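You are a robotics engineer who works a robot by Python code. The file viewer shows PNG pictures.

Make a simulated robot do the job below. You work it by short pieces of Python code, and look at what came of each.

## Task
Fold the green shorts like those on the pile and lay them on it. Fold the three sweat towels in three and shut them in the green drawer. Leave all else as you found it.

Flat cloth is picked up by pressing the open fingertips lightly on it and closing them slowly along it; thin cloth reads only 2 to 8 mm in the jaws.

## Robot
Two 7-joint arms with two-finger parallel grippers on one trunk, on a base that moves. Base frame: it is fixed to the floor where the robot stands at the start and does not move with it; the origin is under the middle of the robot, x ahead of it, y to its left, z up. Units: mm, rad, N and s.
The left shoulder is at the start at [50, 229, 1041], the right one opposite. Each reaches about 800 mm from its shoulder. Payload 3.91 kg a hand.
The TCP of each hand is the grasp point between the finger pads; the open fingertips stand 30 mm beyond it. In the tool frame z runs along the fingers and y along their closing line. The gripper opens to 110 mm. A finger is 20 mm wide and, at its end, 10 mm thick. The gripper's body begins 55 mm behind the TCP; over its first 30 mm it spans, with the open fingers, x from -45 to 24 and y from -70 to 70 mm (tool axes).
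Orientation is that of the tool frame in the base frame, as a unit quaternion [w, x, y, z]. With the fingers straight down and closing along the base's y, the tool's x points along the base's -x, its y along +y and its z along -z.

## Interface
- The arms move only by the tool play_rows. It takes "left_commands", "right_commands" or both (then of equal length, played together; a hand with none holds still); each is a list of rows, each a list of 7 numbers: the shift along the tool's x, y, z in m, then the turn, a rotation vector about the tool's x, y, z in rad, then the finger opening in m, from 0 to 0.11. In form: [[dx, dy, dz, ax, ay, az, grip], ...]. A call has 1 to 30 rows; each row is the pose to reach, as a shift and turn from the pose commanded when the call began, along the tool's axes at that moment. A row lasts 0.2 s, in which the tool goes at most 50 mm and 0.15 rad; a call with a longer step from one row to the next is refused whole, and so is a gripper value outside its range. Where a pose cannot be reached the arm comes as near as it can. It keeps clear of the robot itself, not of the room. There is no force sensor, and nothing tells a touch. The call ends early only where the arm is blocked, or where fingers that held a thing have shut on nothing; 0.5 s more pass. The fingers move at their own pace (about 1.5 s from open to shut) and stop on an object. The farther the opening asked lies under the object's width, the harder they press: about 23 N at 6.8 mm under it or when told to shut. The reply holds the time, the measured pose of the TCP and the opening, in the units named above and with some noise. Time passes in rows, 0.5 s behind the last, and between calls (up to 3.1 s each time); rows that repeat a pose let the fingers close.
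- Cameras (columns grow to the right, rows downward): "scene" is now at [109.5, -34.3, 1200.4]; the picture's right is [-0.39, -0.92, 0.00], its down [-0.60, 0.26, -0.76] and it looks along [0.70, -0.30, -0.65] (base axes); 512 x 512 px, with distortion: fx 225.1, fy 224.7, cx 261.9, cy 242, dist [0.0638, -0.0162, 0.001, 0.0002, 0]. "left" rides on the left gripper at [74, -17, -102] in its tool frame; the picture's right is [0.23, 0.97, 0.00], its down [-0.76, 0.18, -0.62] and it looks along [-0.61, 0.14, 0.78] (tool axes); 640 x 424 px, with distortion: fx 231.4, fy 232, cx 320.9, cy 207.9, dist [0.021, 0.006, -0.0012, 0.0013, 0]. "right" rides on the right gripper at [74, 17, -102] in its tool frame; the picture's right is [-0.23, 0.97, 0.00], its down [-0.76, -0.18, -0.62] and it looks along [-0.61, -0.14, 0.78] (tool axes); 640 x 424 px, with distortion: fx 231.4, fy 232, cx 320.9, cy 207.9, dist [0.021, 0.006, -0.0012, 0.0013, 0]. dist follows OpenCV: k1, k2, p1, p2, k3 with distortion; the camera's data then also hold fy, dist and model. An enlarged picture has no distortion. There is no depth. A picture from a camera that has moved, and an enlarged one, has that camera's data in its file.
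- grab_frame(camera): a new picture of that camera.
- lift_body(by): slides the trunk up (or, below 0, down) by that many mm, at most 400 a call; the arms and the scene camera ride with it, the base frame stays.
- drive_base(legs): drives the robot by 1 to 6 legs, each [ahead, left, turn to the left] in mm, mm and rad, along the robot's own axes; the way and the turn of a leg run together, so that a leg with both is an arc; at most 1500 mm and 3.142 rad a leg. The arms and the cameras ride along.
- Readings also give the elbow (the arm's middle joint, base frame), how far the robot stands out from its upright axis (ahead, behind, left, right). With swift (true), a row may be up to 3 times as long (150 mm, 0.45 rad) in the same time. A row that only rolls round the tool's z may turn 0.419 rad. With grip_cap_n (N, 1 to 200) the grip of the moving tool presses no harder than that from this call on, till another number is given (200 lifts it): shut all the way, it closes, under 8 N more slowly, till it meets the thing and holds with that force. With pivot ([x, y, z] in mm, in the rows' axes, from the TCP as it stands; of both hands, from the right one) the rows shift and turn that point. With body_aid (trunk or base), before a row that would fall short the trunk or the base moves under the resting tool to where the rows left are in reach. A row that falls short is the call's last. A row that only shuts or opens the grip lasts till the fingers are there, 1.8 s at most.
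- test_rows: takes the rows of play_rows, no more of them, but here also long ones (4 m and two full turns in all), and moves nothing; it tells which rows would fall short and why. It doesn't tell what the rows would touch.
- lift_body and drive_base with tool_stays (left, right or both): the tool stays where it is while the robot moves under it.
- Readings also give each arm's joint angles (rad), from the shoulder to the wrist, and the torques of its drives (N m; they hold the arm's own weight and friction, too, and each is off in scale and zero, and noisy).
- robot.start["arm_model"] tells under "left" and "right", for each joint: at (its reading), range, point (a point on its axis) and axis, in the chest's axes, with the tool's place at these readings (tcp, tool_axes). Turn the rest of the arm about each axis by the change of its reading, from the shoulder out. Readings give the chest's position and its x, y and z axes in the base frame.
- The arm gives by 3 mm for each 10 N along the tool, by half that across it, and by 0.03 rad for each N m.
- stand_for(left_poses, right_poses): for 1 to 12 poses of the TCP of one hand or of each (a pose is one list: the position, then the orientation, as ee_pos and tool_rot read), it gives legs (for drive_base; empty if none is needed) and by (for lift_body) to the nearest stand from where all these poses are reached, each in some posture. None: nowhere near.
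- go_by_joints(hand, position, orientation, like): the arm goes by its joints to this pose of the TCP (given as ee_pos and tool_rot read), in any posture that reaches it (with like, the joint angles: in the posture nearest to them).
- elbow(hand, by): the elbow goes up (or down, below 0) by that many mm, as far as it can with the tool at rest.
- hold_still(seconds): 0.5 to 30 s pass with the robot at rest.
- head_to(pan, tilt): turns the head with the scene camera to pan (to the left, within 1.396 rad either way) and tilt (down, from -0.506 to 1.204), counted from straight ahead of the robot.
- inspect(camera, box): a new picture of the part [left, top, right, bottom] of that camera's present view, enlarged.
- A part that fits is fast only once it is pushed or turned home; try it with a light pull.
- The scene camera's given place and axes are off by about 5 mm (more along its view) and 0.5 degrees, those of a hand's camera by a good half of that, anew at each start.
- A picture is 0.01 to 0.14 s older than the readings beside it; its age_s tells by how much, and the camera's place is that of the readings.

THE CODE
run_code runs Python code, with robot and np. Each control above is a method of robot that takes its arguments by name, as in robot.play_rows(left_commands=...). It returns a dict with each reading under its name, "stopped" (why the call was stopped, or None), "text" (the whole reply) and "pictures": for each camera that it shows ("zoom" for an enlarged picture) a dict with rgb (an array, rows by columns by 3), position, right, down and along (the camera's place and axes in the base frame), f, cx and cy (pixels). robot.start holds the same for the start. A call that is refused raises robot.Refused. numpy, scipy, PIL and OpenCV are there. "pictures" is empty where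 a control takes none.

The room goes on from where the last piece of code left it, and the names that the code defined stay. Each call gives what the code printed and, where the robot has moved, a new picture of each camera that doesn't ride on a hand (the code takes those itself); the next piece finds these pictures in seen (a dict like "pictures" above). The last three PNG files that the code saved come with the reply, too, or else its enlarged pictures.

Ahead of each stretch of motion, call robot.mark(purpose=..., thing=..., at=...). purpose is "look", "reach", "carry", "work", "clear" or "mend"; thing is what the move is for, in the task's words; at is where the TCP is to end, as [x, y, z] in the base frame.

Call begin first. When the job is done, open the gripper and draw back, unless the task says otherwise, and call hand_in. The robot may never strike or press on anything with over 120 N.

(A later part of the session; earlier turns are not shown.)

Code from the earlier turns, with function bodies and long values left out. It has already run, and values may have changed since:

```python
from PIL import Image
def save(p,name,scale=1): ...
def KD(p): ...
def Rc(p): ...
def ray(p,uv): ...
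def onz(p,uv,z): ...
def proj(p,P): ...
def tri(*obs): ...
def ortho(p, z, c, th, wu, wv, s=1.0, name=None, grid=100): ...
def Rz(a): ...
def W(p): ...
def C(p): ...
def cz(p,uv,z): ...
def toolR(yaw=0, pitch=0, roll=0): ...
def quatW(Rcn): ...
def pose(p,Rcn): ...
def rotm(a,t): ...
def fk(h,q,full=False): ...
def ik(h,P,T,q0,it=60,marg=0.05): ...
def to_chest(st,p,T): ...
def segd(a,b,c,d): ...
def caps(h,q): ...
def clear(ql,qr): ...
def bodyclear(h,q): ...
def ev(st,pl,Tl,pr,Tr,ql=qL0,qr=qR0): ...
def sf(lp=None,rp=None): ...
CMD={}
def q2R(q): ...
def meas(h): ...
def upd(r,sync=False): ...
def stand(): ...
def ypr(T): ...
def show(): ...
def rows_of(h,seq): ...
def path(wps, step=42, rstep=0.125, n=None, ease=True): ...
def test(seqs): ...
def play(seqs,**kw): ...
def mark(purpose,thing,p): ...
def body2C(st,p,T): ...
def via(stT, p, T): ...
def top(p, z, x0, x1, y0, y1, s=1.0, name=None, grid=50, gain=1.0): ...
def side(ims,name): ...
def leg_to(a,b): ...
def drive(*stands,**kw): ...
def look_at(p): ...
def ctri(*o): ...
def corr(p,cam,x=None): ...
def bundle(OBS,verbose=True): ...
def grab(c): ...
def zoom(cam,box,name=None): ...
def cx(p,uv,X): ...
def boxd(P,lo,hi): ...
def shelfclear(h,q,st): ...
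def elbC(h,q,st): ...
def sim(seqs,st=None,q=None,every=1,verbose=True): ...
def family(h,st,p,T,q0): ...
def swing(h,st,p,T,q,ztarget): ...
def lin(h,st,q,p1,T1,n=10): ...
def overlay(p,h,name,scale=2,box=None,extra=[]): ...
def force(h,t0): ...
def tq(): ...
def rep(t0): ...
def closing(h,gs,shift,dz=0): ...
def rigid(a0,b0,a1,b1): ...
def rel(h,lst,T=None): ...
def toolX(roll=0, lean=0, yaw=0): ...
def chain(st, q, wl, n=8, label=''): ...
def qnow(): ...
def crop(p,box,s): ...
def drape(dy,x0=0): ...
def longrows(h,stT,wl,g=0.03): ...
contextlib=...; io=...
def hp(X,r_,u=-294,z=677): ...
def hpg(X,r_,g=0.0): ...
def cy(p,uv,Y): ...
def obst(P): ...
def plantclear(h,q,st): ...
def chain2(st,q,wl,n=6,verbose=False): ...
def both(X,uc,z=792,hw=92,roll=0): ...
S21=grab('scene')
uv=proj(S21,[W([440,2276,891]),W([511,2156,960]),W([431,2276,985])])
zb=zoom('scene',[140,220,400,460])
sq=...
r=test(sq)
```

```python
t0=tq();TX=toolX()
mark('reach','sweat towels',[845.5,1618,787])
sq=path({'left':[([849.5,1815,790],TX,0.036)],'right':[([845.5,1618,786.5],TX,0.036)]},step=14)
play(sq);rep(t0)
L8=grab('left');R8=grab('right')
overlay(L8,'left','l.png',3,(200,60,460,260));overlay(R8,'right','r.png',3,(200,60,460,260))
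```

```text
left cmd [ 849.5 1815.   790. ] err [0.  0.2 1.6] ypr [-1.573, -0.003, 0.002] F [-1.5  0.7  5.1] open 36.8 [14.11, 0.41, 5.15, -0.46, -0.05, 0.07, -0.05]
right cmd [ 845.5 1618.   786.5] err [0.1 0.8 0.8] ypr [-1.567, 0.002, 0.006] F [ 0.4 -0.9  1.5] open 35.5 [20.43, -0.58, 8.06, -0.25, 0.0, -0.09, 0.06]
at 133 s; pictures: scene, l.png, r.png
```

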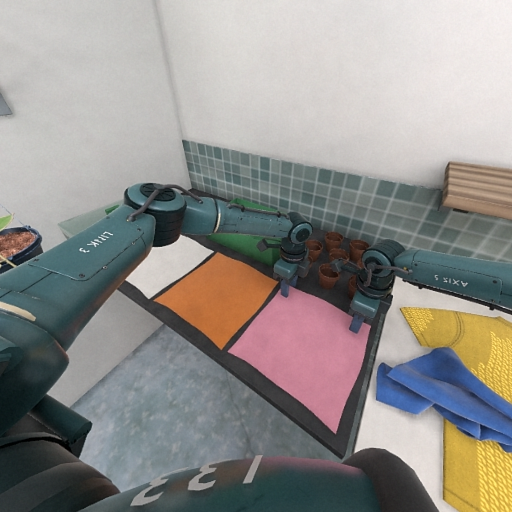

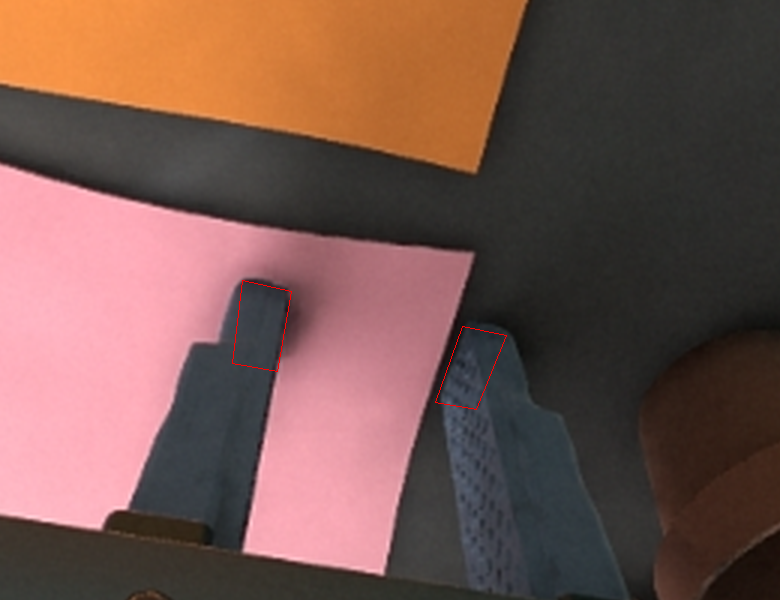

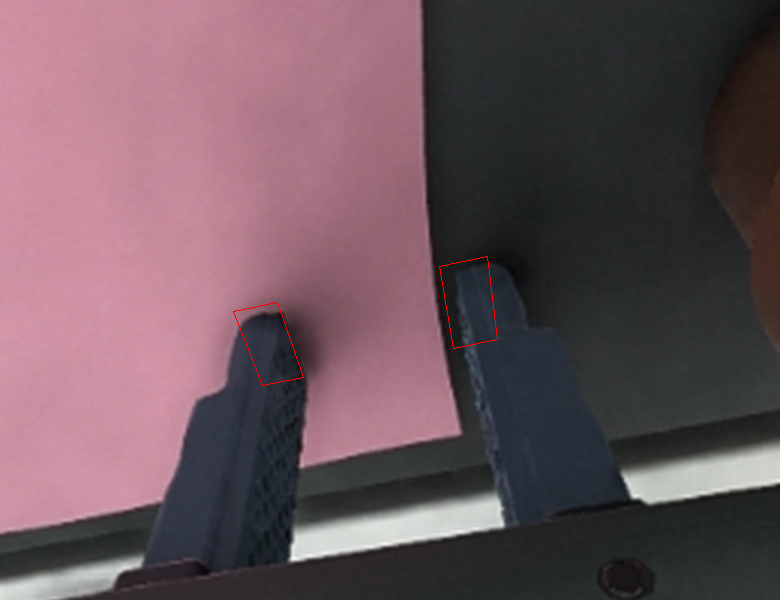

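```python
play({'left':[([849.5,1815,788],TX,0.036)],'right':[([845.5,1618,783],TX,0.036)]});rep(t0)
gs=[0.031,0.026,0.021,0.016]
play({'left':closing('left',gs,[-1,0,0]),'right':closing('right',gs,[-1,0,0])});rep(t0)
L8=grab('left');R8=grab('right')
overlay(L8,'left','l.png',3,(200,60,460,260));overlay(R8,'right','r.png',3,(200,60,460,260))
```

```text
left cmd [ 849.5 1815.   788. ] err [0.1 0.3 3.5] ypr [-1.573, -0.004, 0.005] F [-2.   0.7  8.1] open 36.5 [13.29, -0.08, 3.51, -0.46, 0.06, 0.21, 0.0]
right cmd [ 845.5 1618.   783. ] err [-0.4  0.3  3. ] ypr [-1.567, -0.001, 0.006] F [-0.8 -2.   8.7] open 35.5 [17.33, -0.52, 6.69, -0.43, -0.04, -0.29, 0.02]
left cmd [ 839.5 1815.   788. ] err [ 1.6 -0.1  3.5] ypr [-1.573, 0.003, 0.008] F [2.7 0.4 7.1] open 16.6 [12.11, 0.48, 3.44, 0.52, 0.45, -0.48, -0.01]
right cmd [ 835.5 1618.   783. ] err [2.1 0.3 2.8] ypr [-1.571, -0.006, -0.001] F [ 2.3 -1.3  8.2] open 15.0 [16.58, -1.23, 6.48, 0.25, 0.67, 0.27, 0.05]
at 135 s; pictures: scene, l.png, r.png
```

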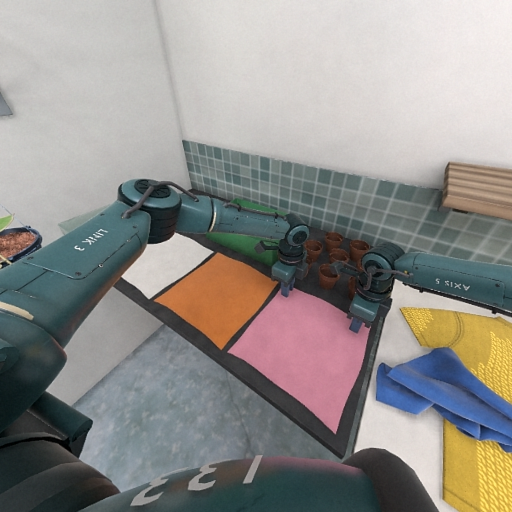

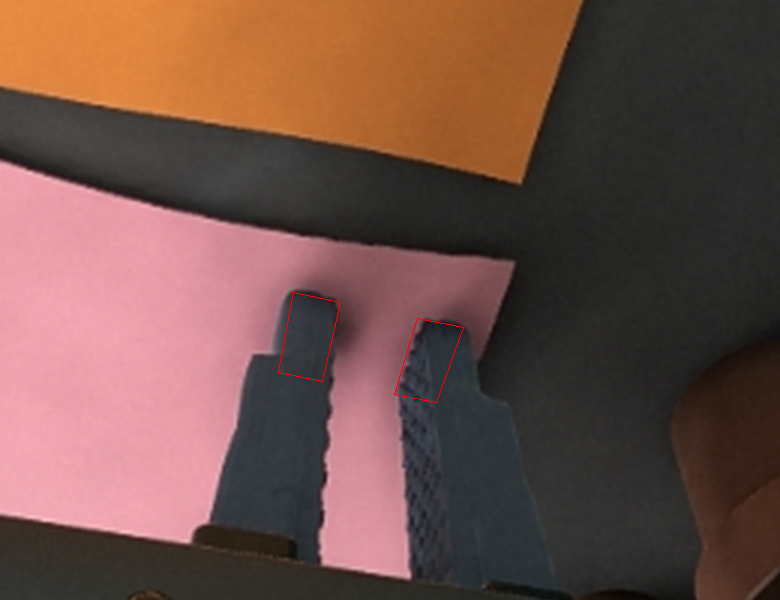

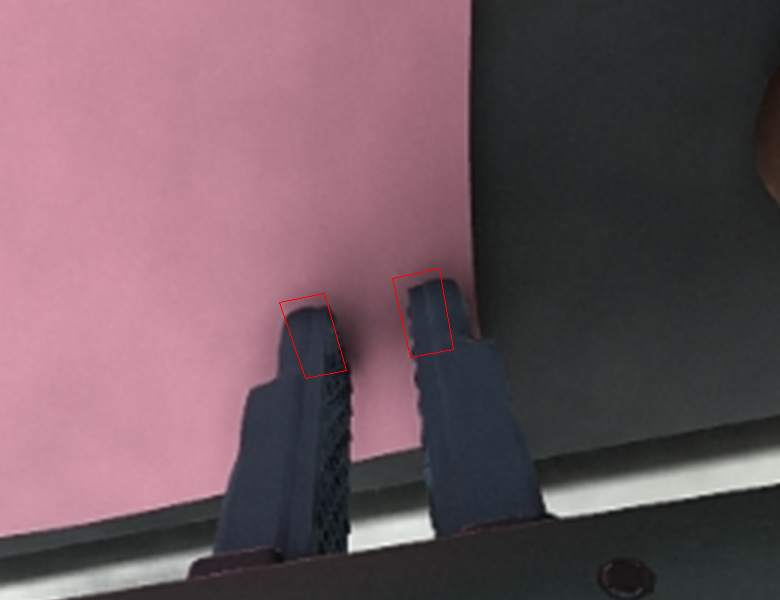

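```python
mark('mend','sweat towels',[827,1618,783])
def R_(h,x,z,g,u=None): return (np.array([x,CMD[h][0][1] if u is None else u,z],float),TX,g)
play({'left':[R_('left',839,797,0.018),R_('left',834,798,0.036),R_('left',830.5,797,0.052),R_('left',830.5,792,0.052),R_('left',830.5,787.5,0.052)],
      'right':[R_('right',835,792,0.018),R_('right',830,793,0.036),R_('right',826.5,792,0.052),R_('right',826.5,787,0.052),R_('right',826.5,782,0.052)]});rep(t0)
L8=grab('left');R8=grab('right')
overlay(L8,'left','l.png',2,(160,40,480,280));overlay(R8,'right','r.png',2,(160,40,480,280));side([Image.open('l.png'),Image.open('r.png')],'a.png')
gs=[0.048,0.044,0.040,0.036,0.032]
play({'left':closing('left',gs,[-1,0,0]),'right':closing('right',gs,[-1,0,0])});rep(t0)
L8=grab('left');R8=grab('right')
overlay(L8,'left','l.png',3,(200,60,460,260));overlay(R8,'right','r.png',3,(200,60,460,260))
```

```text
left cmd [ 830.5 1815.   787.5] err [-0.  -0.3  4.2] ypr [-1.573, -0.003, 0.007] F [-2.6  1.4  9.4] open 52.0 [12.48, -0.11, 4.23, -0.59, -0.09, 0.06, -0.06]
right cmd [ 826.5 1618.   782. ] err [-0.3  0.2  4. ] ypr [-1.57, -0.006, -0.001] F [-0.5 -2.6 10.9] open 51.5 [16.17, -0.7, 6.59, -0.51, 0.02, -0.09, 0.02]
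left cmd [ 820.5 1815.   787.5] err [ 1.8 -0.4  4.1] ypr [-1.571, 0.001, 0.009] F [3.1 0.1 7.2] open 32.2 [12.08, 0.67, 3.09, 0.59, 0.42, -0.48, -0.03]
right cmd [ 816.5 1618.   782. ] err [2.5 0.3 4.1] ypr [-1.573, -0.001, 0.006] F [5.  0.6 9.8] open 31.4 [14.94, -0.71, 5.51, 1.35, 0.89, 0.3, 0.05]
at 138 s; pictures: scene, a.png, l.png, r.png
```

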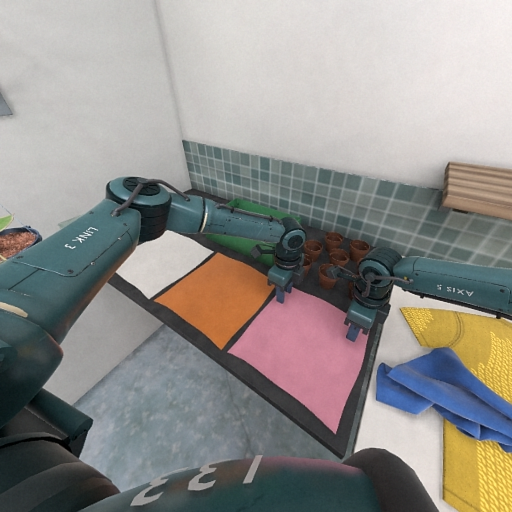

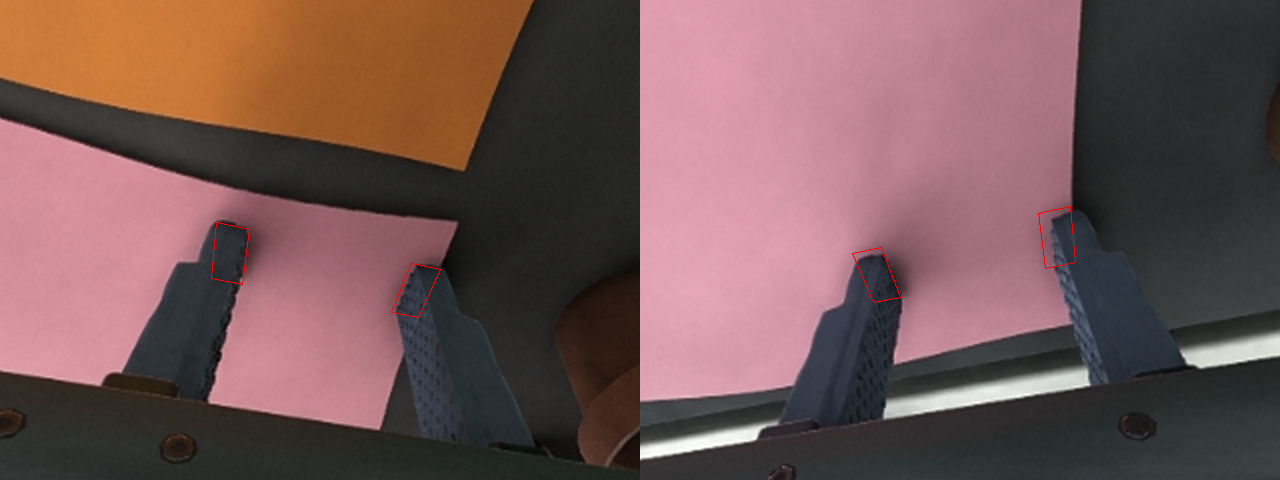

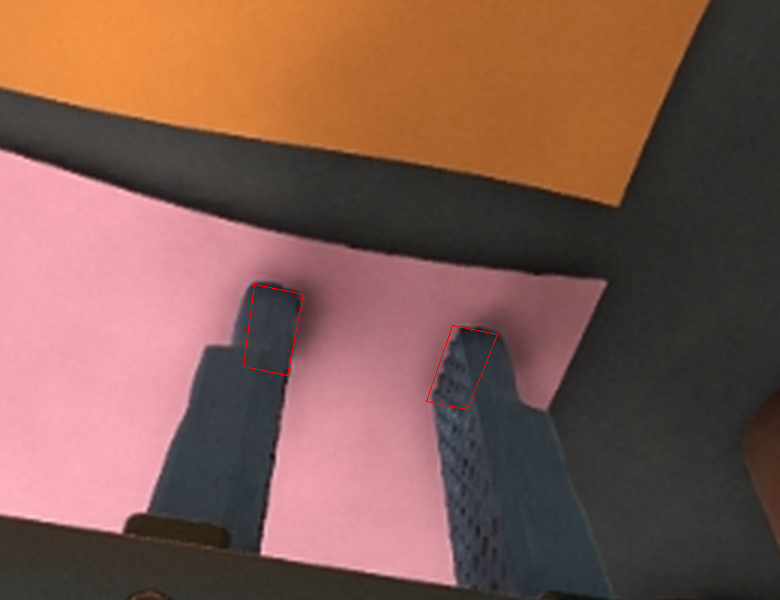

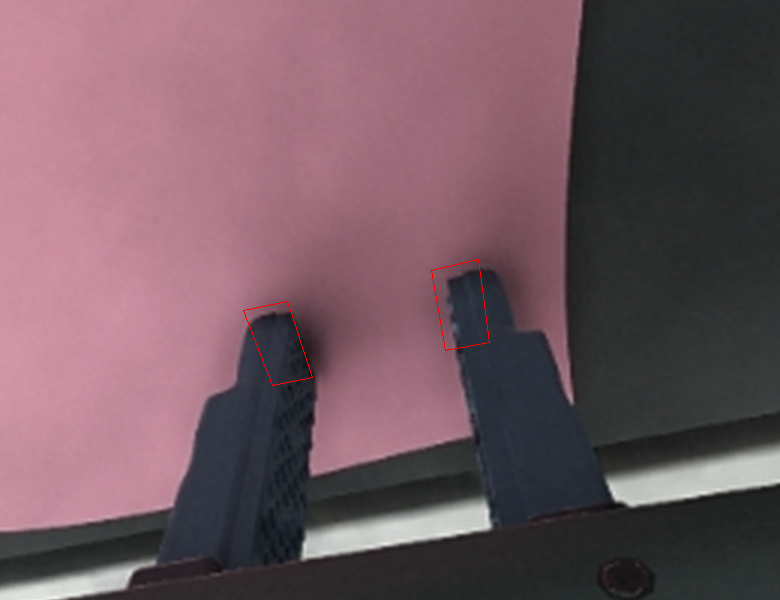

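```python
zb2=zoom('scene',[200,250,400,450],'z1.png')
side([top(zb,762,580,900,1560,1880,0.6,grid=25),top(zb2,762,580,900,1560,1880,0.6,grid=25)],'o1.png')
a=zoom('left',[240,90,420,210]);b=zoom('right',[250,90,430,210]);side([Image.fromarray(a['rgb']),Image.fromarray(b['rgb'])],'o2.png')
```

```text
at 138 s; pictures: z1.png, o1.png, o2.png
```

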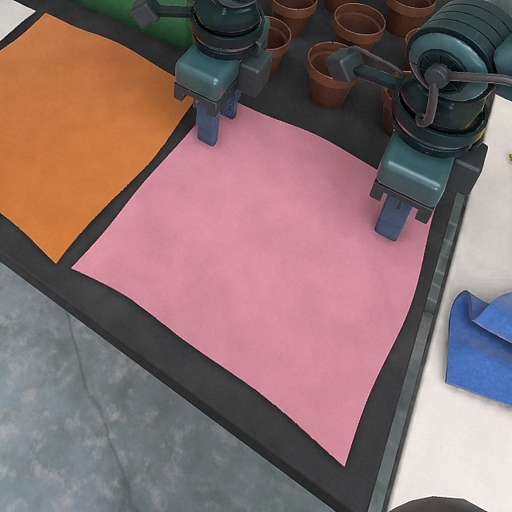

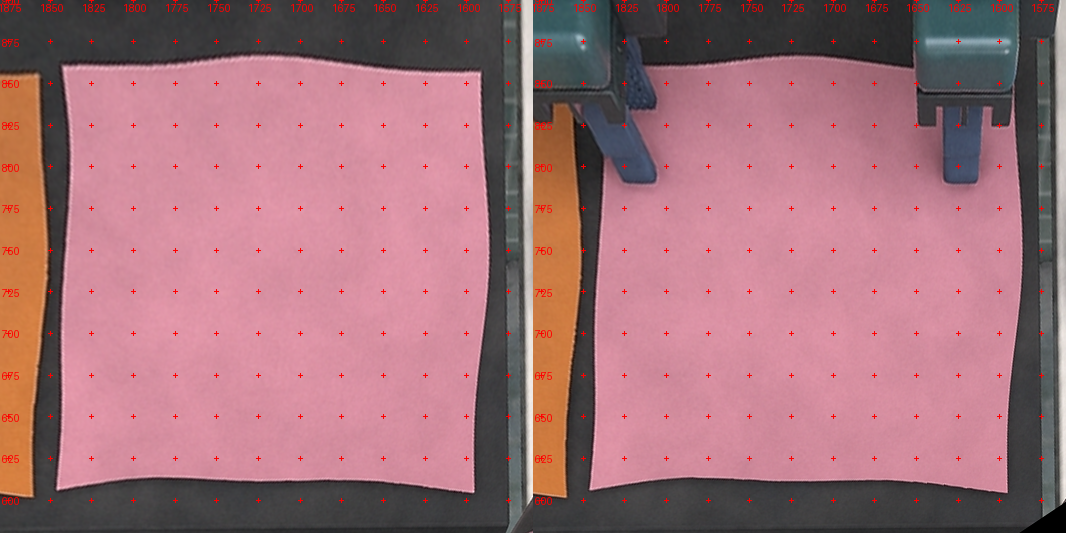

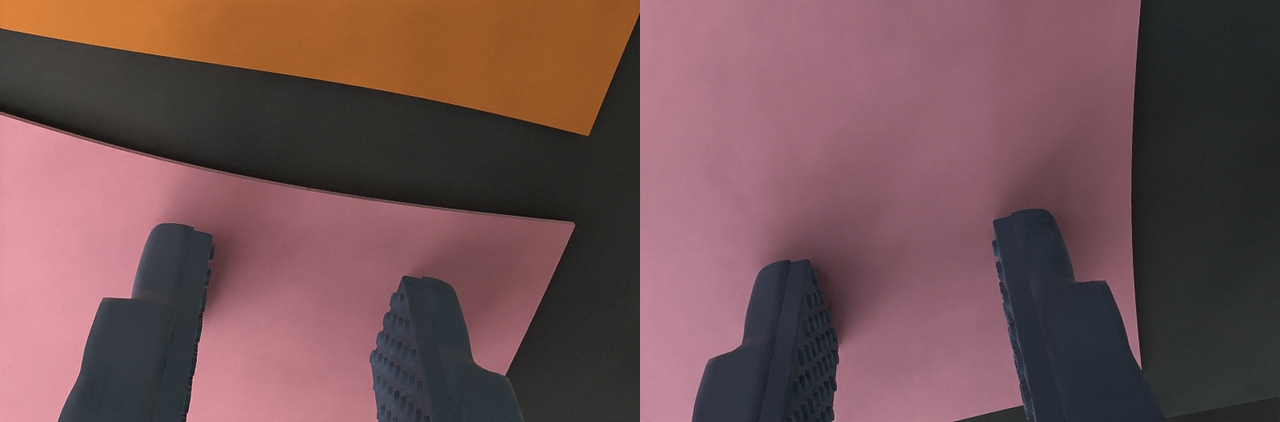

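```python
mark('mend','sweat towels',[806,1618,783])
play({h:rel(h,[([-3,0,0.7],0.032),([-7,0,0.7],0.032),([-10,0,0.7],0.032)]) for h in('left','right')});rep(t0)
zb3=zoom('scene',[200,250,400,450])
side([top(zb2,762,570,900,1560,1880,0.6,grid=25),top(zb3,762,570,900,1560,1880,0.6,grid=25)],'o1.png')
```

```text
left cmd [ 810.5 1815.   788.2] err [ 1.5 -0.2  3.2] ypr [-1.571, 0.002, 0.006] F [1.4 0.5 6.2] open 32.6 [12.83, 0.55, 4.27, 0.04, 0.27, -0.49, -0.07]
right cmd [ 806.5 1618.   782.7] err [2.9 0.5 3.6] ypr [-1.574, 0.0, 0.007] F [ 4.2 -2.9 12. ] open 31.4 [14.27, -1.99, 6.37, 1.01, 1.0, 0.15, 0.07]
at 139 s; pictures: scene, o1.png
```

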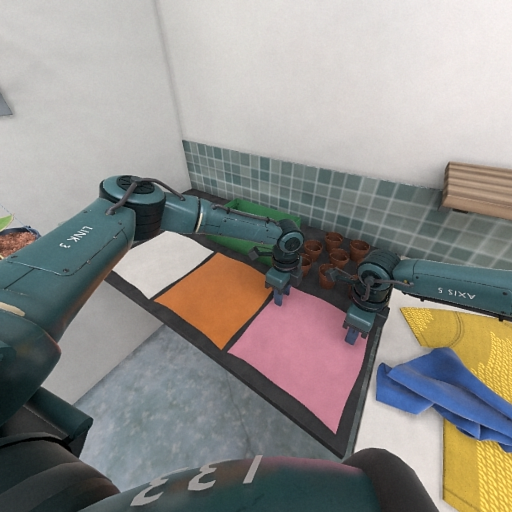

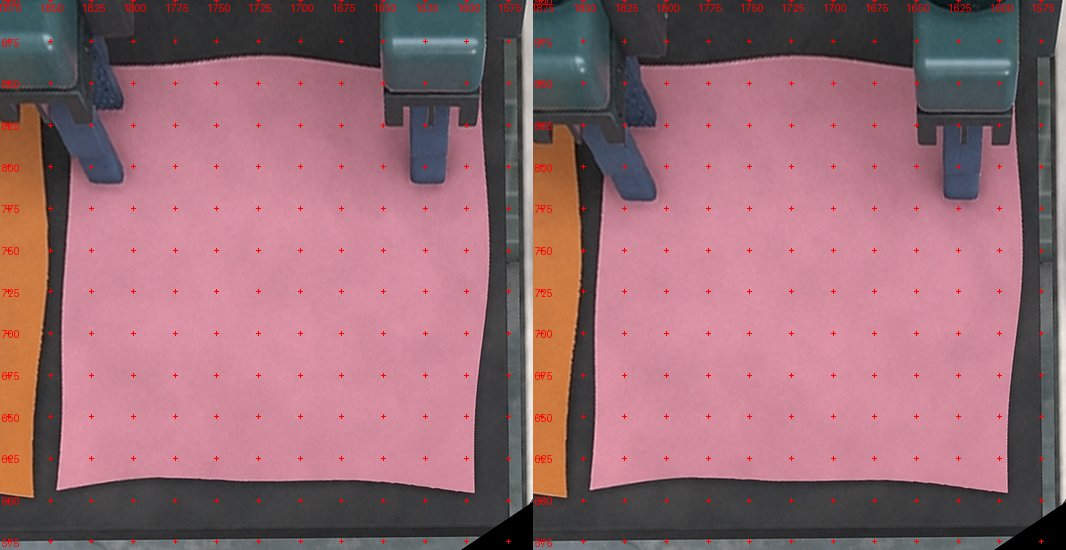

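```python
mark('mend','sweat towels',[820,1618,780])
play({'left':[R_('left',811,798,0.034),R_('left',817,799,0.05),R_('left',822.5,798,0.064),R_('left',822.5,793,0.064),R_('left',822.5,790.4,0.064)],
      'right':[R_('right',807,793,0.034),R_('right',813,794,0.05),R_('right',818.5,793,0.064),R_('right',818.5,786,0.064),R_('right',818.5,779.5,0.064)]});rep(t0)
gs=[0.0605,0.057,0.0535,0.05,0.0465,0.043,0.0395]
play({'left':closing('left',gs,[0,0,0]),'right':closing('right',gs,[0,0,0])});rep(t0)
a=zoom('left',[220,70,440,215]);b=zoom('right',[220,70,440,215]);side([Image.fromarray(a['rgb']),Image.fromarray(b['rgb'])],'o2.png')
zb3=zoom('scene',[200,250,400,450])
side([top(zb2,762,570,900,1560,1880,0.6,grid=25),top(zb3,762,570,900,1560,1880,0.6,grid=25)],'o1.png')
```

```text
left cmd [ 822.5 1815.   790.4] err [-0.6  0.3  1.4] ypr [-1.573, -0.0, 0.0] F [-0.5  0.3  3.4] open 64.5 [14.83, 0.62, 5.19, -0.32, -0.16, -0.06, -0.03]
right cmd [ 818.5 1618.   779.5] err [ 1.  -0.1  6.3] ypr [-1.577, -0.002, -0.003] F [-2.4 -6.4 20.5] open 64.2 [12.98, -1.44, 5.06, -0.46, -0.08, -1.34, 0.07]
left cmd [ 822.5 1815.   790.4] err [-0.5  0.6  1.2] ypr [-1.573, 0.001, 0.002] F [-1.   0.4  4.4] open 39.5 [14.3, 0.65, 5.4, -0.63, -0.04, -0.18, -0.04]
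right cmd [ 818.5 1618.   779.5] err [-0.5  0.7  6.6] ypr [-1.573, 0.0, -0.003] F [-4.2 -4.5 19.5] open 40.2 [14.0, -0.26, 4.65, -1.13, -0.76, -1.17, 0.12]
at 144 s; pictures: scene, o2.png, o1.png
```

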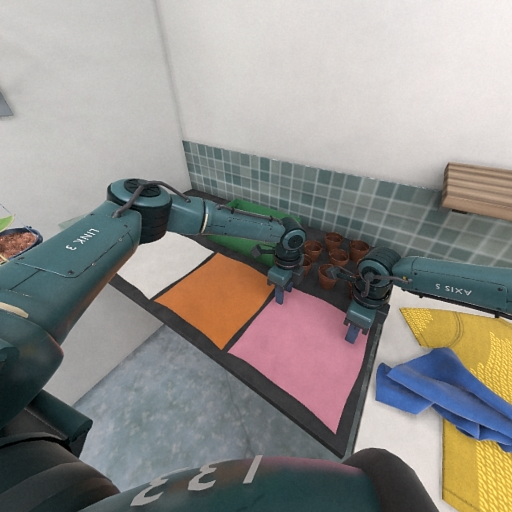

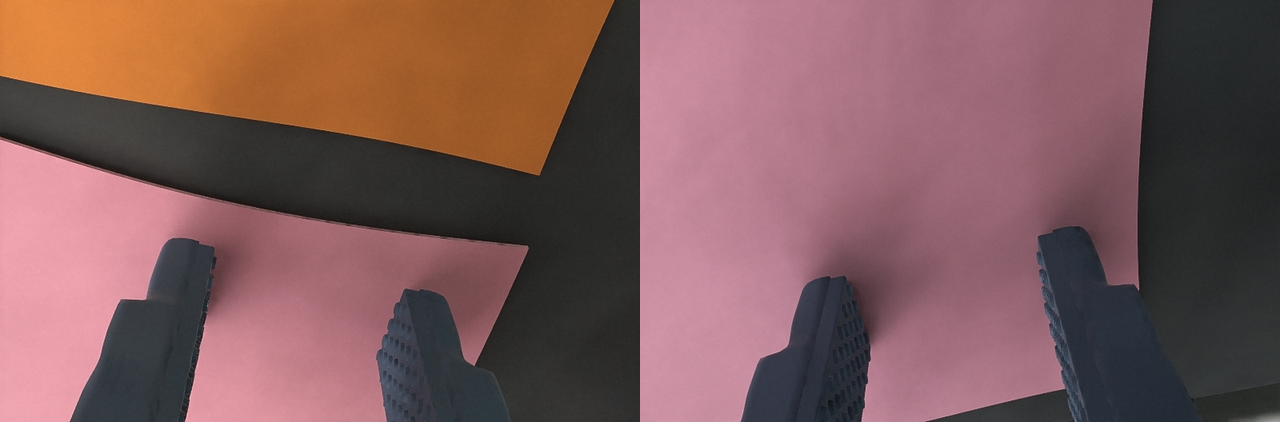

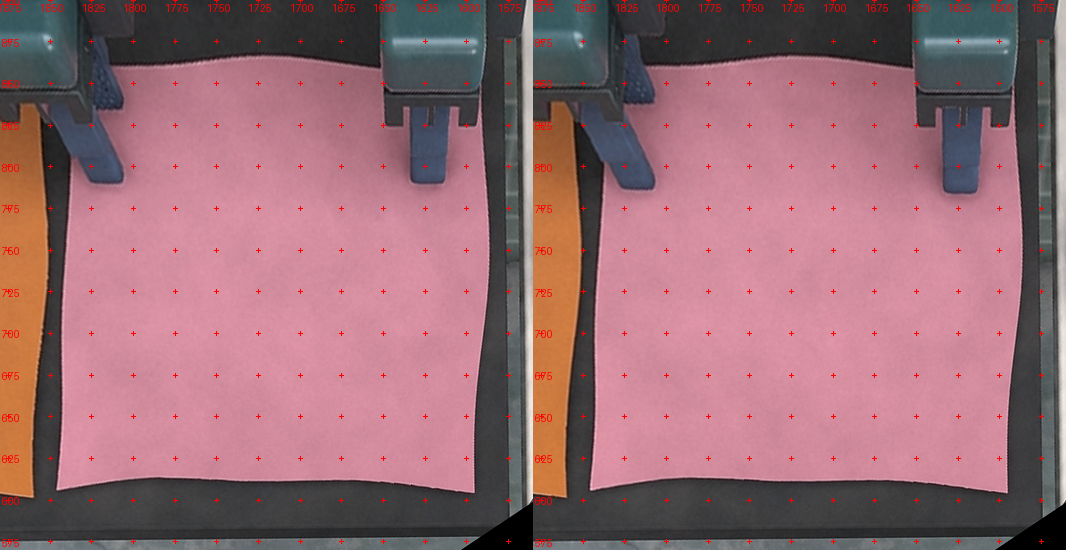

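```python
mark('mend','sweat towels',[846,1618,784])
Tm=toolX(-0.07)
def RT(h,x,z,g,T): return (np.array([x,CMD[h][0][1],z],float),T,g)
play({'left':[RT('left',824,799,0.04,TX),RT('left',840,802,0.04,toolX(-0.04)),RT('left',852,799,0.04,Tm),RT('left',852,794,0.04,Tm),RT('left',852,789,0.04,Tm)],
      'right':[RT('right',820,793,0.04,TX),RT('right',836,796,0.04,toolX(-0.04)),RT('right',848,793,0.04,Tm),RT('right',848,788,0.04,Tm),RT('right',848,783,0.04,Tm)]});rep(t0)
a=zoom('left',[220,70,440,215]);b=zoom('right',[220,70,440,215]);side([Image.fromarray(a['rgb']),Image.fromarray(b['rgb'])],'o1.png')
gs=[0.036,0.032,0.028,0.024]
play({'left':closing('left',gs,[-1,0,0],-0.4),'right':closing('right',gs,[-1,0,0],-0.4)});rep(t0)
a=zoom('left',[220,70,440,215]);b=zoom('right',[220,70,440,215]);side([Image.fromarray(a['rgb']),Image.fromarray(b['rgb'])],'o2.png')
```

```text
left cmd [ 852. 1815.  789.] err [0.1 0.6 4.5] ypr [-1.571, -0.0, -0.066] F [-3.1  0.3  8.1] open 38.7 [13.46, 0.29, 3.97, -0.75, -0.24, 0.42, -0.06]
right cmd [ 848. 1618.  783.] err [-0.3  0.7  4.5] ypr [-1.573, -0.0, -0.066] F [1.6 0.4 8.5] open 39.7 [16.73, -0.21, 5.57, 0.11, 0.35, 0.01, 0.07]
left cmd [ 844.  1815.   788.6] err [3.4 0.3 4.4] ypr [-1.571, -0.0, -0.056] F [ 6.1 -0.6  7.2] open 25.6 [11.23, 0.85, 2.29, 0.85, 0.63, -1.09, 0.05]
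right cmd [ 840.  1618.   782.6] err [3.  0.5 4.1] ypr [-1.571, -0.002, -0.055] F [4.7 0.1 9.1] open 24.3 [15.2, -1.08, 5.93, 0.74, 1.17, 0.64, -0.03]
at 146 s; pictures: scene, o1.png, o2.png
```

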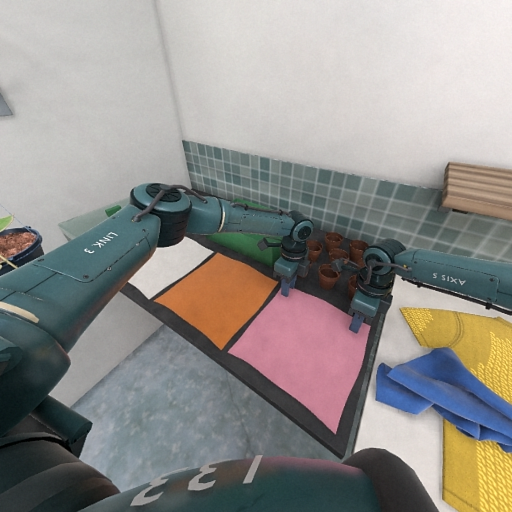

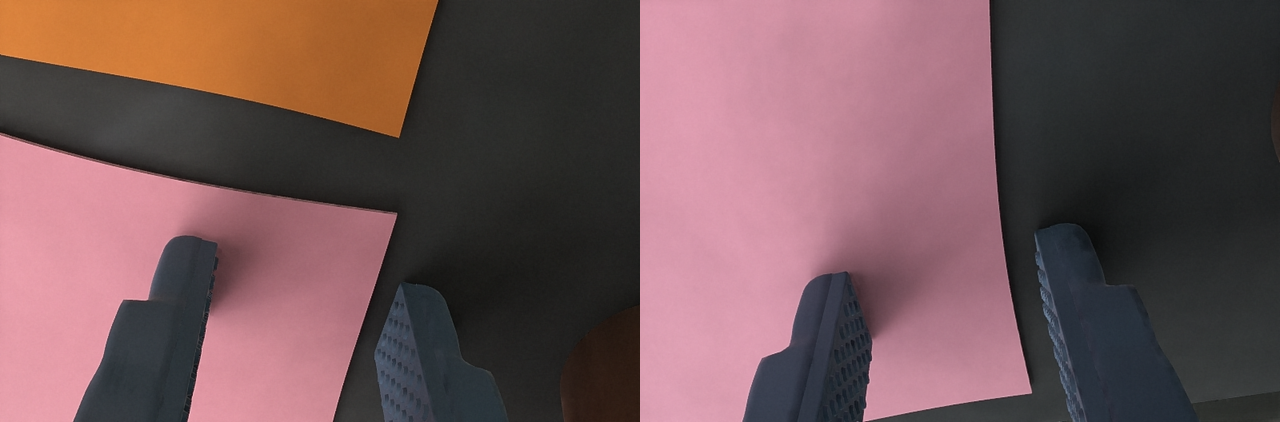

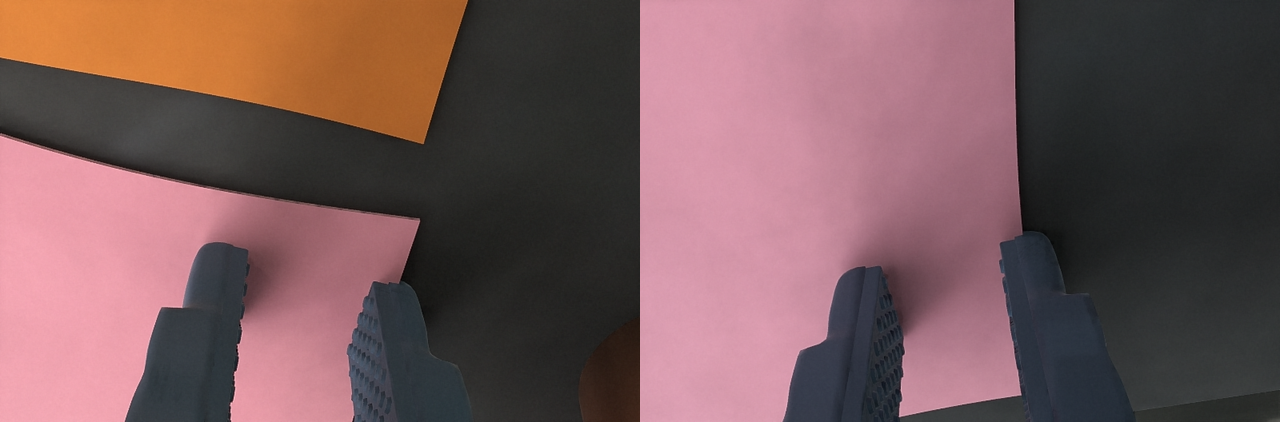

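```python
zb4=zoom('scene',[200,250,400,450])
def pinkness(im): a=np.asarray(im).astype(float);return a[...,0]
A=top(zb2,762,585,780,1570,1870,0.25,grid=0);B=top(zb4,762,585,780,1570,1870,0.25,grid=0)
d=np.clip(128+2*(pinkness(B)-pinkness(A)),0,255).astype(np.uint8);Image.fromarray(d).save('o1.png')
a=zoom('left',[300,130,380,185]);b=zoom('right',[310,120,390,175]);side([Image.fromarray(a['rgb']),Image.fromarray(b['rgb'])],'o2.png')
uv=proj(grab('scene'),[W([845,1815,765]),W([840,1618,765])])
side([Image.fromarray(zoom('scene',[u[0]-22,u[1]-22,u[0]+22,u[1]+22])['rgb']) for u in uv],'o3.png')
```

```text
at 146 s; pictures: o1.png, o2.png, o3.png
```

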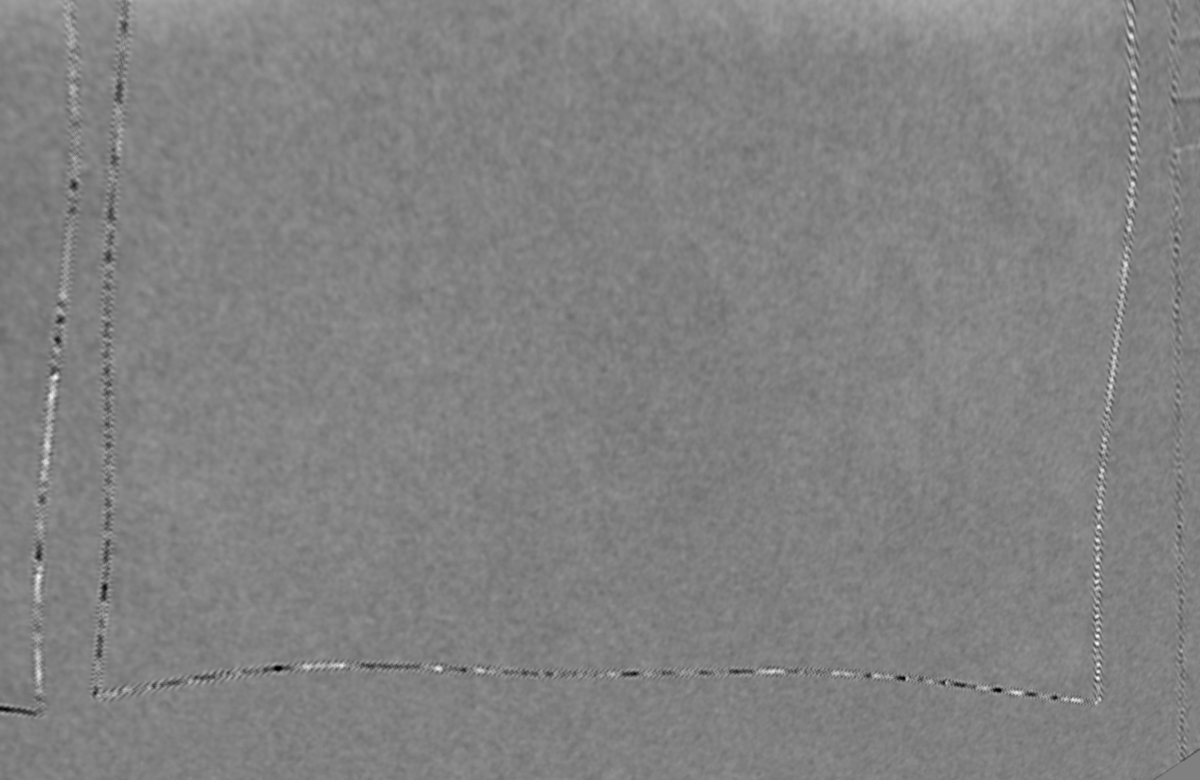

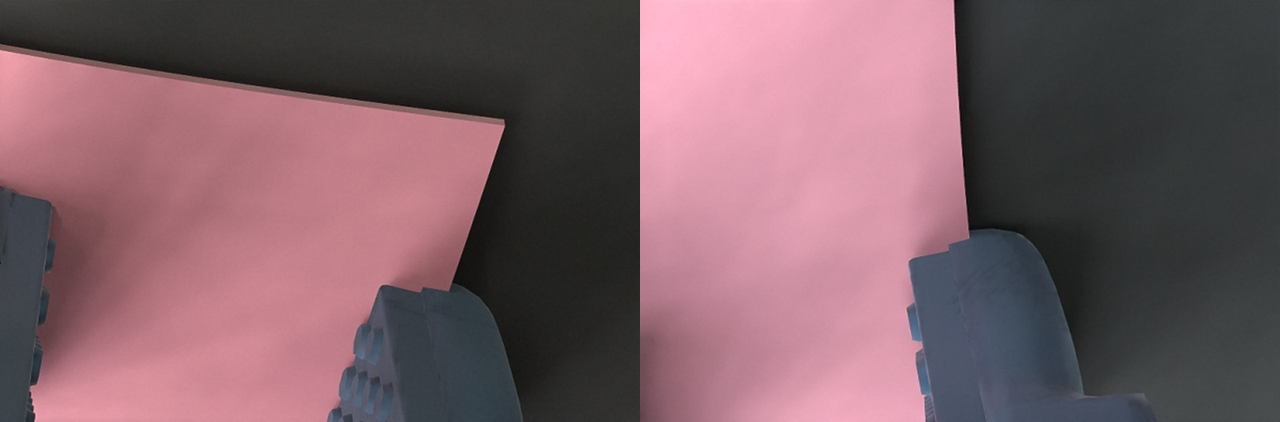

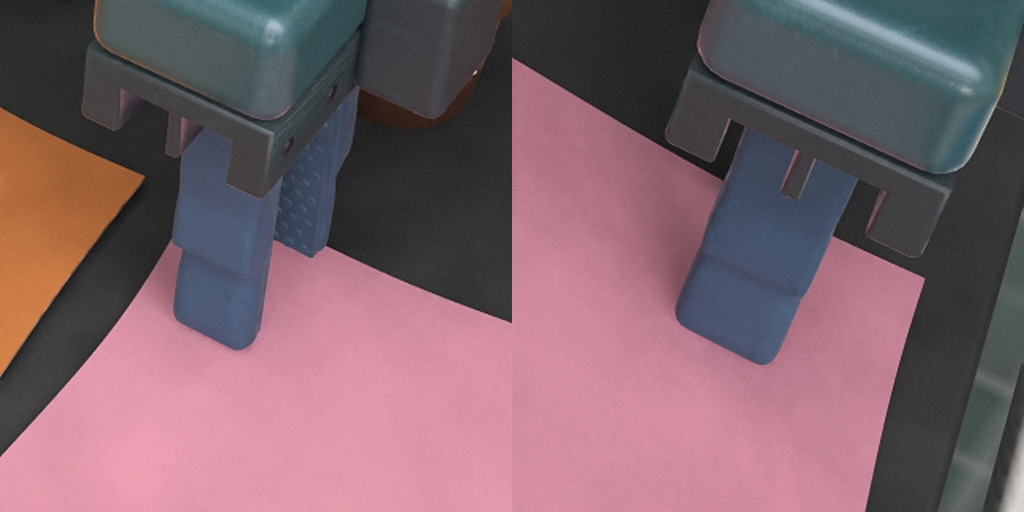

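```python
mark('mend','sweat towels',[834,1618,784])
play({'left':[RT('left',841,789.5,0.020,toolX(-0.03)),RT('left',839,789.5,0.016,TX),RT('left',838,789.5,0.012,TX),RT('left',838,789.5,0.006,TX),RT('left',838,789.5,0.0,TX),RT('left',838,789.5,0.0,TX)],
      'right':[RT('right',837,783.5,0.020,toolX(-0.03)),RT('right',835,783.5,0.016,TX),RT('right',834,783.5,0.012,TX),RT('right',834,783.5,0.006,TX),RT('right',834,783.5,0.0,TX),RT('right',834,783.5,0.0,TX)]});rep(t0)
a=zoom('left',[260,100,400,192]);b=zoom('right',[260,100,400,192]);side([Image.fromarray(a['rgb']),Image.fromarray(b['rgb'])],'o2.png')
```

```text
left cmd [ 838.  1815.   789.5] err [0.6 0.6 2.1] ypr [-1.571, 0.003, 0.008] F [ 2.1 -0.2  6.3] open 0.0 [12.34, 1.17, 4.22, 0.1, 0.35, -0.51, -0.04]
right cmd [ 834.  1618.   783.5] err [-0.8  0.6  2.3] ypr [-1.573, 0.002, -0.001] F [-2.8 -2.6  8.8] open 0.0 [18.2, -0.36, 6.71, -1.07, -0.46, -0.53, 0.05]
at 149 s; pictures: scene, o2.png
```

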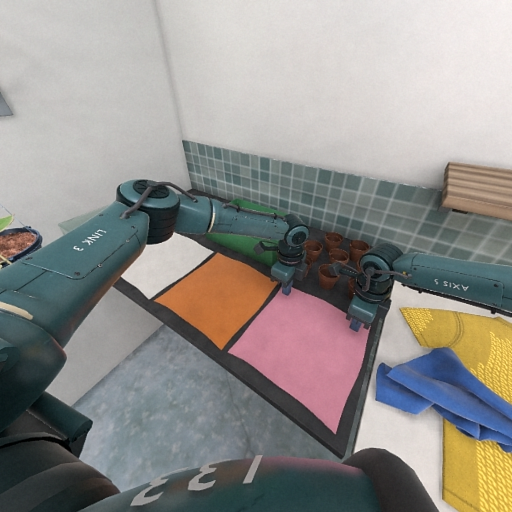

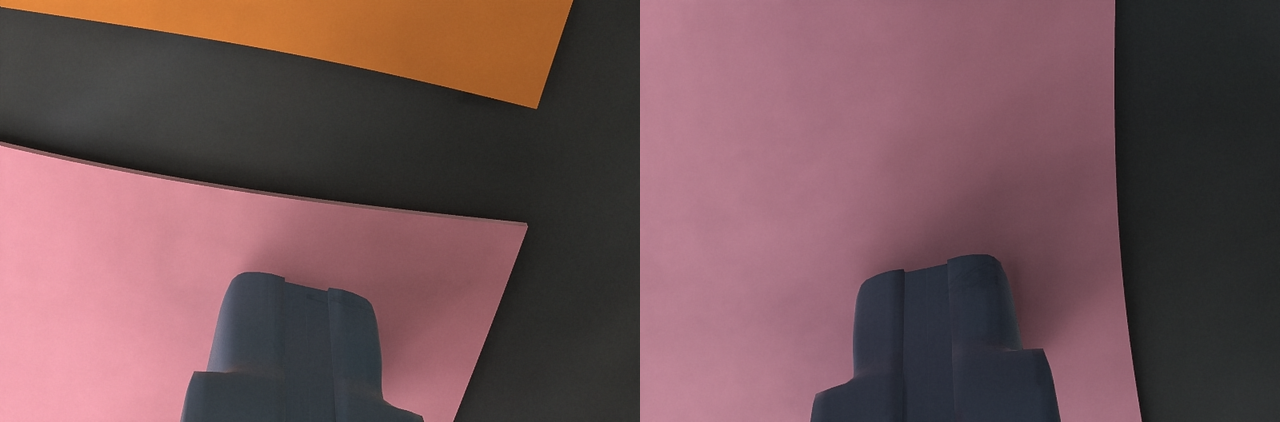

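```python
mark('mend','sweat towels',[826,1606,785])
TLl,TRl=toolX(0,-0.45),toolX(0,0.45)
sq=path({'left':[([834,1820,803],toolX(0,-0.15),0.02),([829.5,1832,800],TLl,0.05),([829.5,1832,790],TLl,0.05)],
         'right':[([830,1614,797],toolX(0,0.15),0.02),([825.5,1604,794],TRl,0.05),([825.5,1604,784],TRl,0.05)]},step=8,rstep=0.13)
r=test(sq)
if 'every row' in r['text']:
    play(sq);rep(t0)
    gs=[0.046,0.042,0.038,0.034,0.030]
    play({'left':closing('left',gs,[0,0,0]),'right':closing('right',gs,[0,0,0])});rep(t0)
    a=zoom('left',[220,70,440,215]);b=zoom('right',[220,70,440,215]);side([Image.fromarray(a['rgb']),Image.fromarray(b['rgb'])],'o2.png')
    zb4=zoom('scene',[200,250,400,450],'z1.png')
```

```text
every row is in reach
left cmd [ 829.5 1832.   790. ] err [0.3 0.4 2.7] ypr [-1.574, 0.451, 0.006] F [0.7 0.4 5.1] open 50.4 [13.12, 1.01, 4.69, -0.05, -0.04, 0.14, -0.08]
right cmd [ 825.5 1604.   784. ] err [0.  0.7 3.8] ypr [-1.567, -0.456, -0.001] F [ 1.9 -2.   7.9] open 50.6 [16.19, -0.09, 6.56, 0.61, -0.07, -0.79, 0.06]
left cmd [ 829.5 1832.   790. ] err [1.  0.9 2.6] ypr [-1.571, 0.455, 0.005] F [3.7 0.5 4.2] open 30.7 [12.19, 1.26, 4.99, 0.52, 0.3, -0.41, -0.06]
right cmd [ 825.5 1604.   784. ] err [-1.1  0.7  3.9] ypr [-1.567, -0.455, 0.0] F [-1.  -3.2  8.6] open 30.7 [16.92, -0.11, 7.06, -0.54, -0.4, -0.61, -0.02]
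at 152 s; pictures: scene, o2.png, z1.png
```

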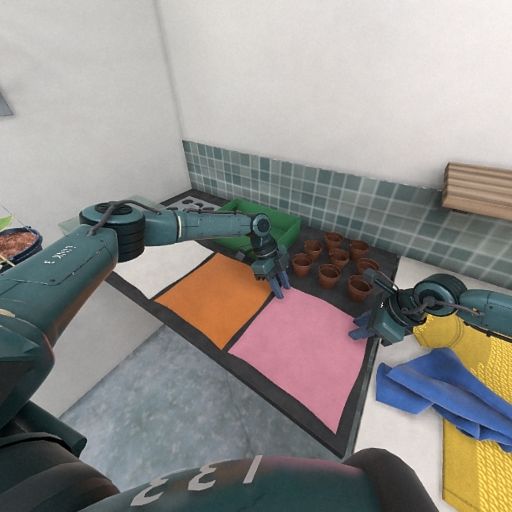

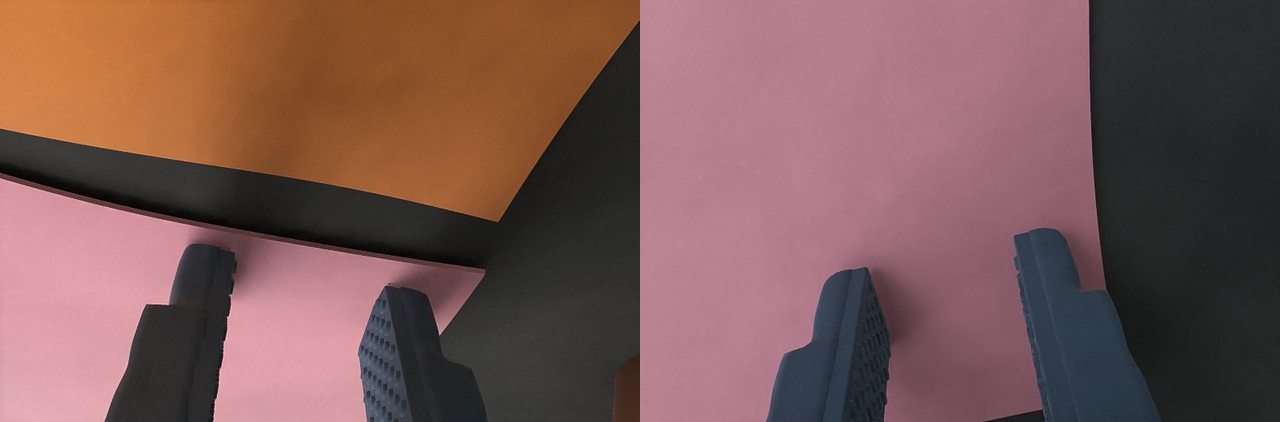

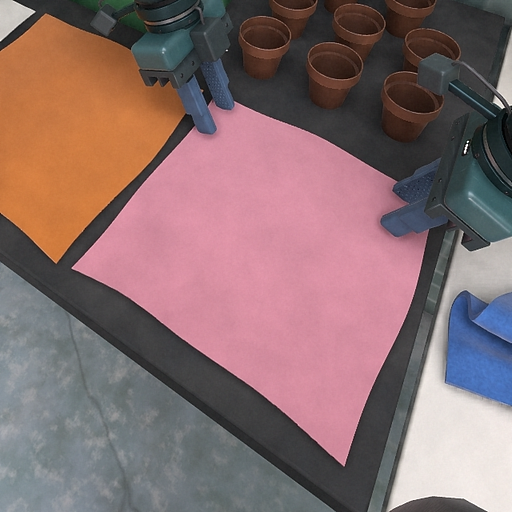

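```python
mark('mend','sweat towels',[790,1640,785])
import time
sq=path({'right':[([818,1612,800],toolX(0,0.35),0.05),([795,1640,802],TX,0.10),([795,1640,790],TX,0.105),([795,1640,784.5],TX,0.105)],
         'left':[([829.5,1826,790],TLl,0.03),([829.5,1808,790],TLl,0.03),([829.5,1802,790],TLl,0.03),([829.5,1799,790],TLl,0.03)]},step=9,rstep=0.13)
r=test(sq)
if 'every row' in r['text']:
    w=time.time();play(sq);print('wall',time.time()-w);rep(t0)
    zb4=zoom('scene',[200,250,400,450],'z1.png')
    gs=list(np.arange(0.101,0.04,-0.004))
    w=time.time();play({'right':closing('right',gs,[0,0,0])});print('wall',time.time()-w);rep(t0)
    a=zoom('left',[220,70,440,215]);b=zoom('right',[220,70,440,215]);side([Image.fromarray(a['rgb']),Image.fromarray(b['rgb'])],'o2.png')
    zb4=zoom('scene',[200,250,400,450],'z2.png')
```

```text
every row is in reach
wall 2.0577714443206787
left cmd [ 829.5 1799.   790. ] err [0.  2.  2.6] ypr [-1.568, 0.449, 0.003] F [2.5 4.3 4.3] open 30.2 [12.78, -1.08, 5.0, 1.77, 0.57, 0.17, 0.04]
right cmd [ 795.  1640.   784.5] err [-0.3  0.1  1.9] ypr [-1.571, -0.001, -0.002] F [ 0.2 -1.9  6.5] open 103.5 [17.75, -0.08, 8.14, -0.38, 0.14, -0.2, 0.03]
wall 3.927743673324585
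left cmd [ 829.5 1799.   790. ] err [-0.3  1.2  2.8] ypr [-1.57, 0.451, 0.002] F [2.  5.  6.3] open 30.4 [11.58, -1.36, 5.12, 1.57, 0.56, -0.02, -0.05]
right cmd [ 795.  1640.   784.5] err [-0.8  0.3  1.8] ypr [-1.571, -0.004, -0.002] F [-1.6 -1.6  5.6] open 41.4 [19.17, 0.2, 7.56, -0.78, -0.46, -0.46, 0.08]
at 160 s; pictures: scene, z1.png, o2.png, z2.png
```

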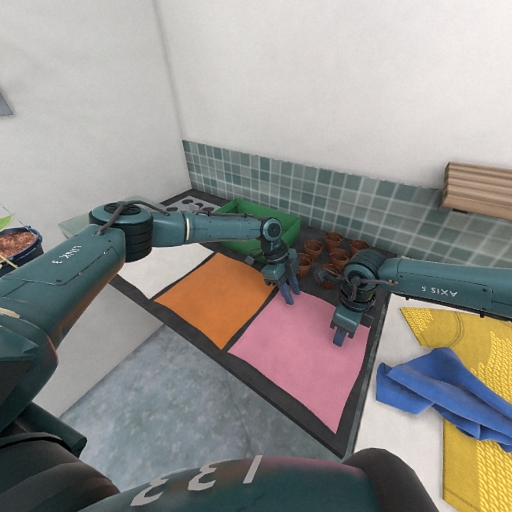

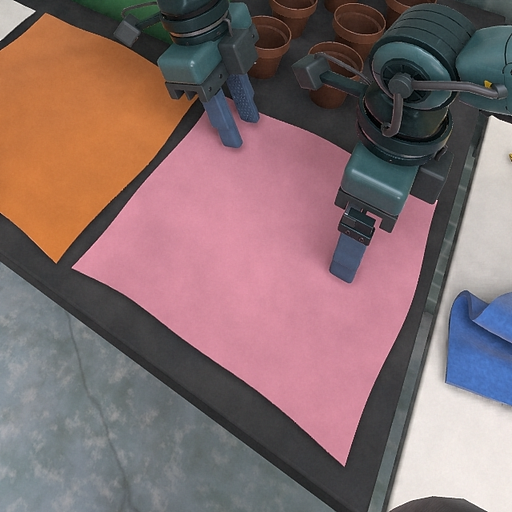

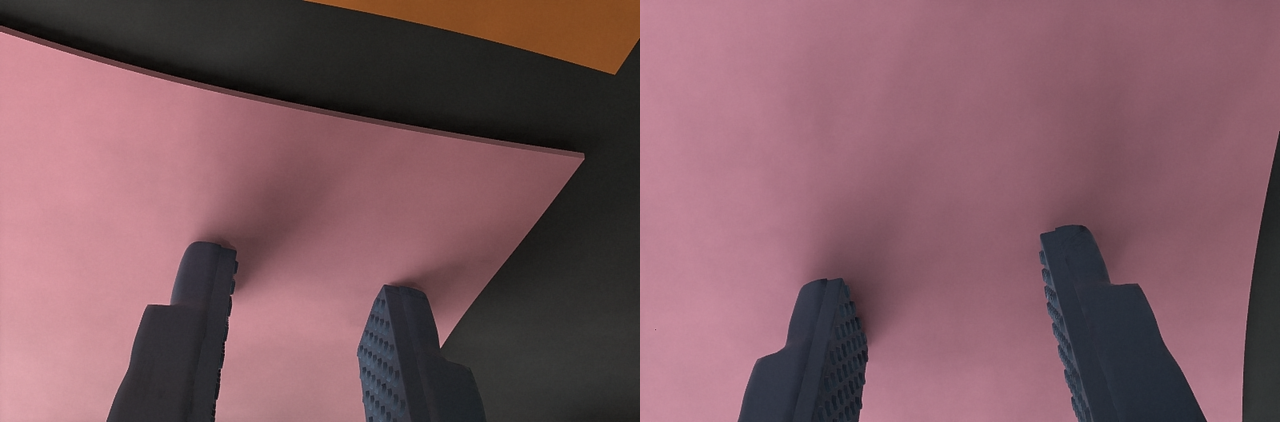

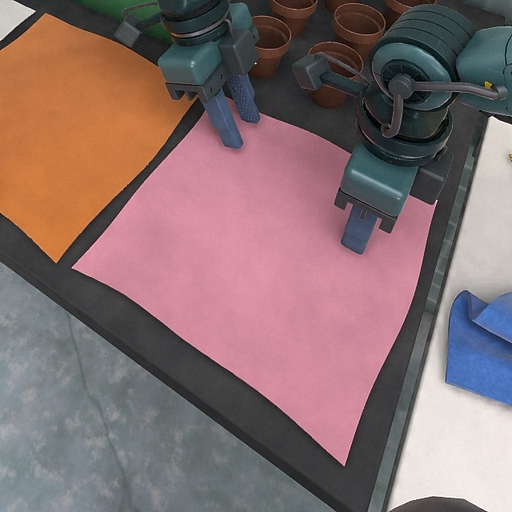

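```python
mark('mend','sweat towels',[850,1790,790])
sq=path({'left':[([835,1797,806],toolX(0,-0.3),0.02),([872,1790,806],toolX(0,-0.05),0.0),([881,1790,800],TX,0.0),([881,1790,790],TX,0.0)],
         'right':[([795,1638,805],TX,0.04),([795,1625,822],TX,0.04),([795,1620,826],TX,0.04),([795,1620,828],TX,0.04)]},step=12,rstep=0.13)
play(sq);rep(t0)
play({'left':[RT('left',x,790,0,TX) for x in(877,872,867,862,857,852)]});rep(t0)
a=zoom('left',[220,70,440,215],'z2.png')
zb4=zoom('scene',[200,250,400,450],'z1.png')
```

```text
left cmd [ 881. 1790.  790.] err [0.  0.8 1.6] ypr [-1.57, -0.002, -0.003] F [-4.9  0.4  6. ] open 0.0 [15.06, -0.19, 4.31, -1.58, -0.18, 0.27, 0.02]
right cmd [ 795. 1620.  828.] err [-0.4  0.1  1. ] ypr [-1.573, -0.005, 0.003] F [-0.1 -2.2  3.5] open 41.0 [19.25, -0.48, 8.71, -0.58, 0.03, -0.02, 0.05]
left cmd [ 852. 1790.  790.] err [1.  0.6 1.8] ypr [-1.567, -0.002, 0.001] F [ 1.6 -0.   4.5] open 0.0 [13.71, 0.6, 4.34, 0.0, 0.23, -0.49, -0.07]
right cmd [ 795. 1620.  828.] err [-0.2  0.2  0.7] ypr [-1.573, -0.005, 0.003] F [-0.3 -1.3  4.2] open 41.0 [18.79, 0.2, 8.49, -0.56, -0.01, -0.09, 0.05]
at 163 s; pictures: scene, z2.png, z1.png
```

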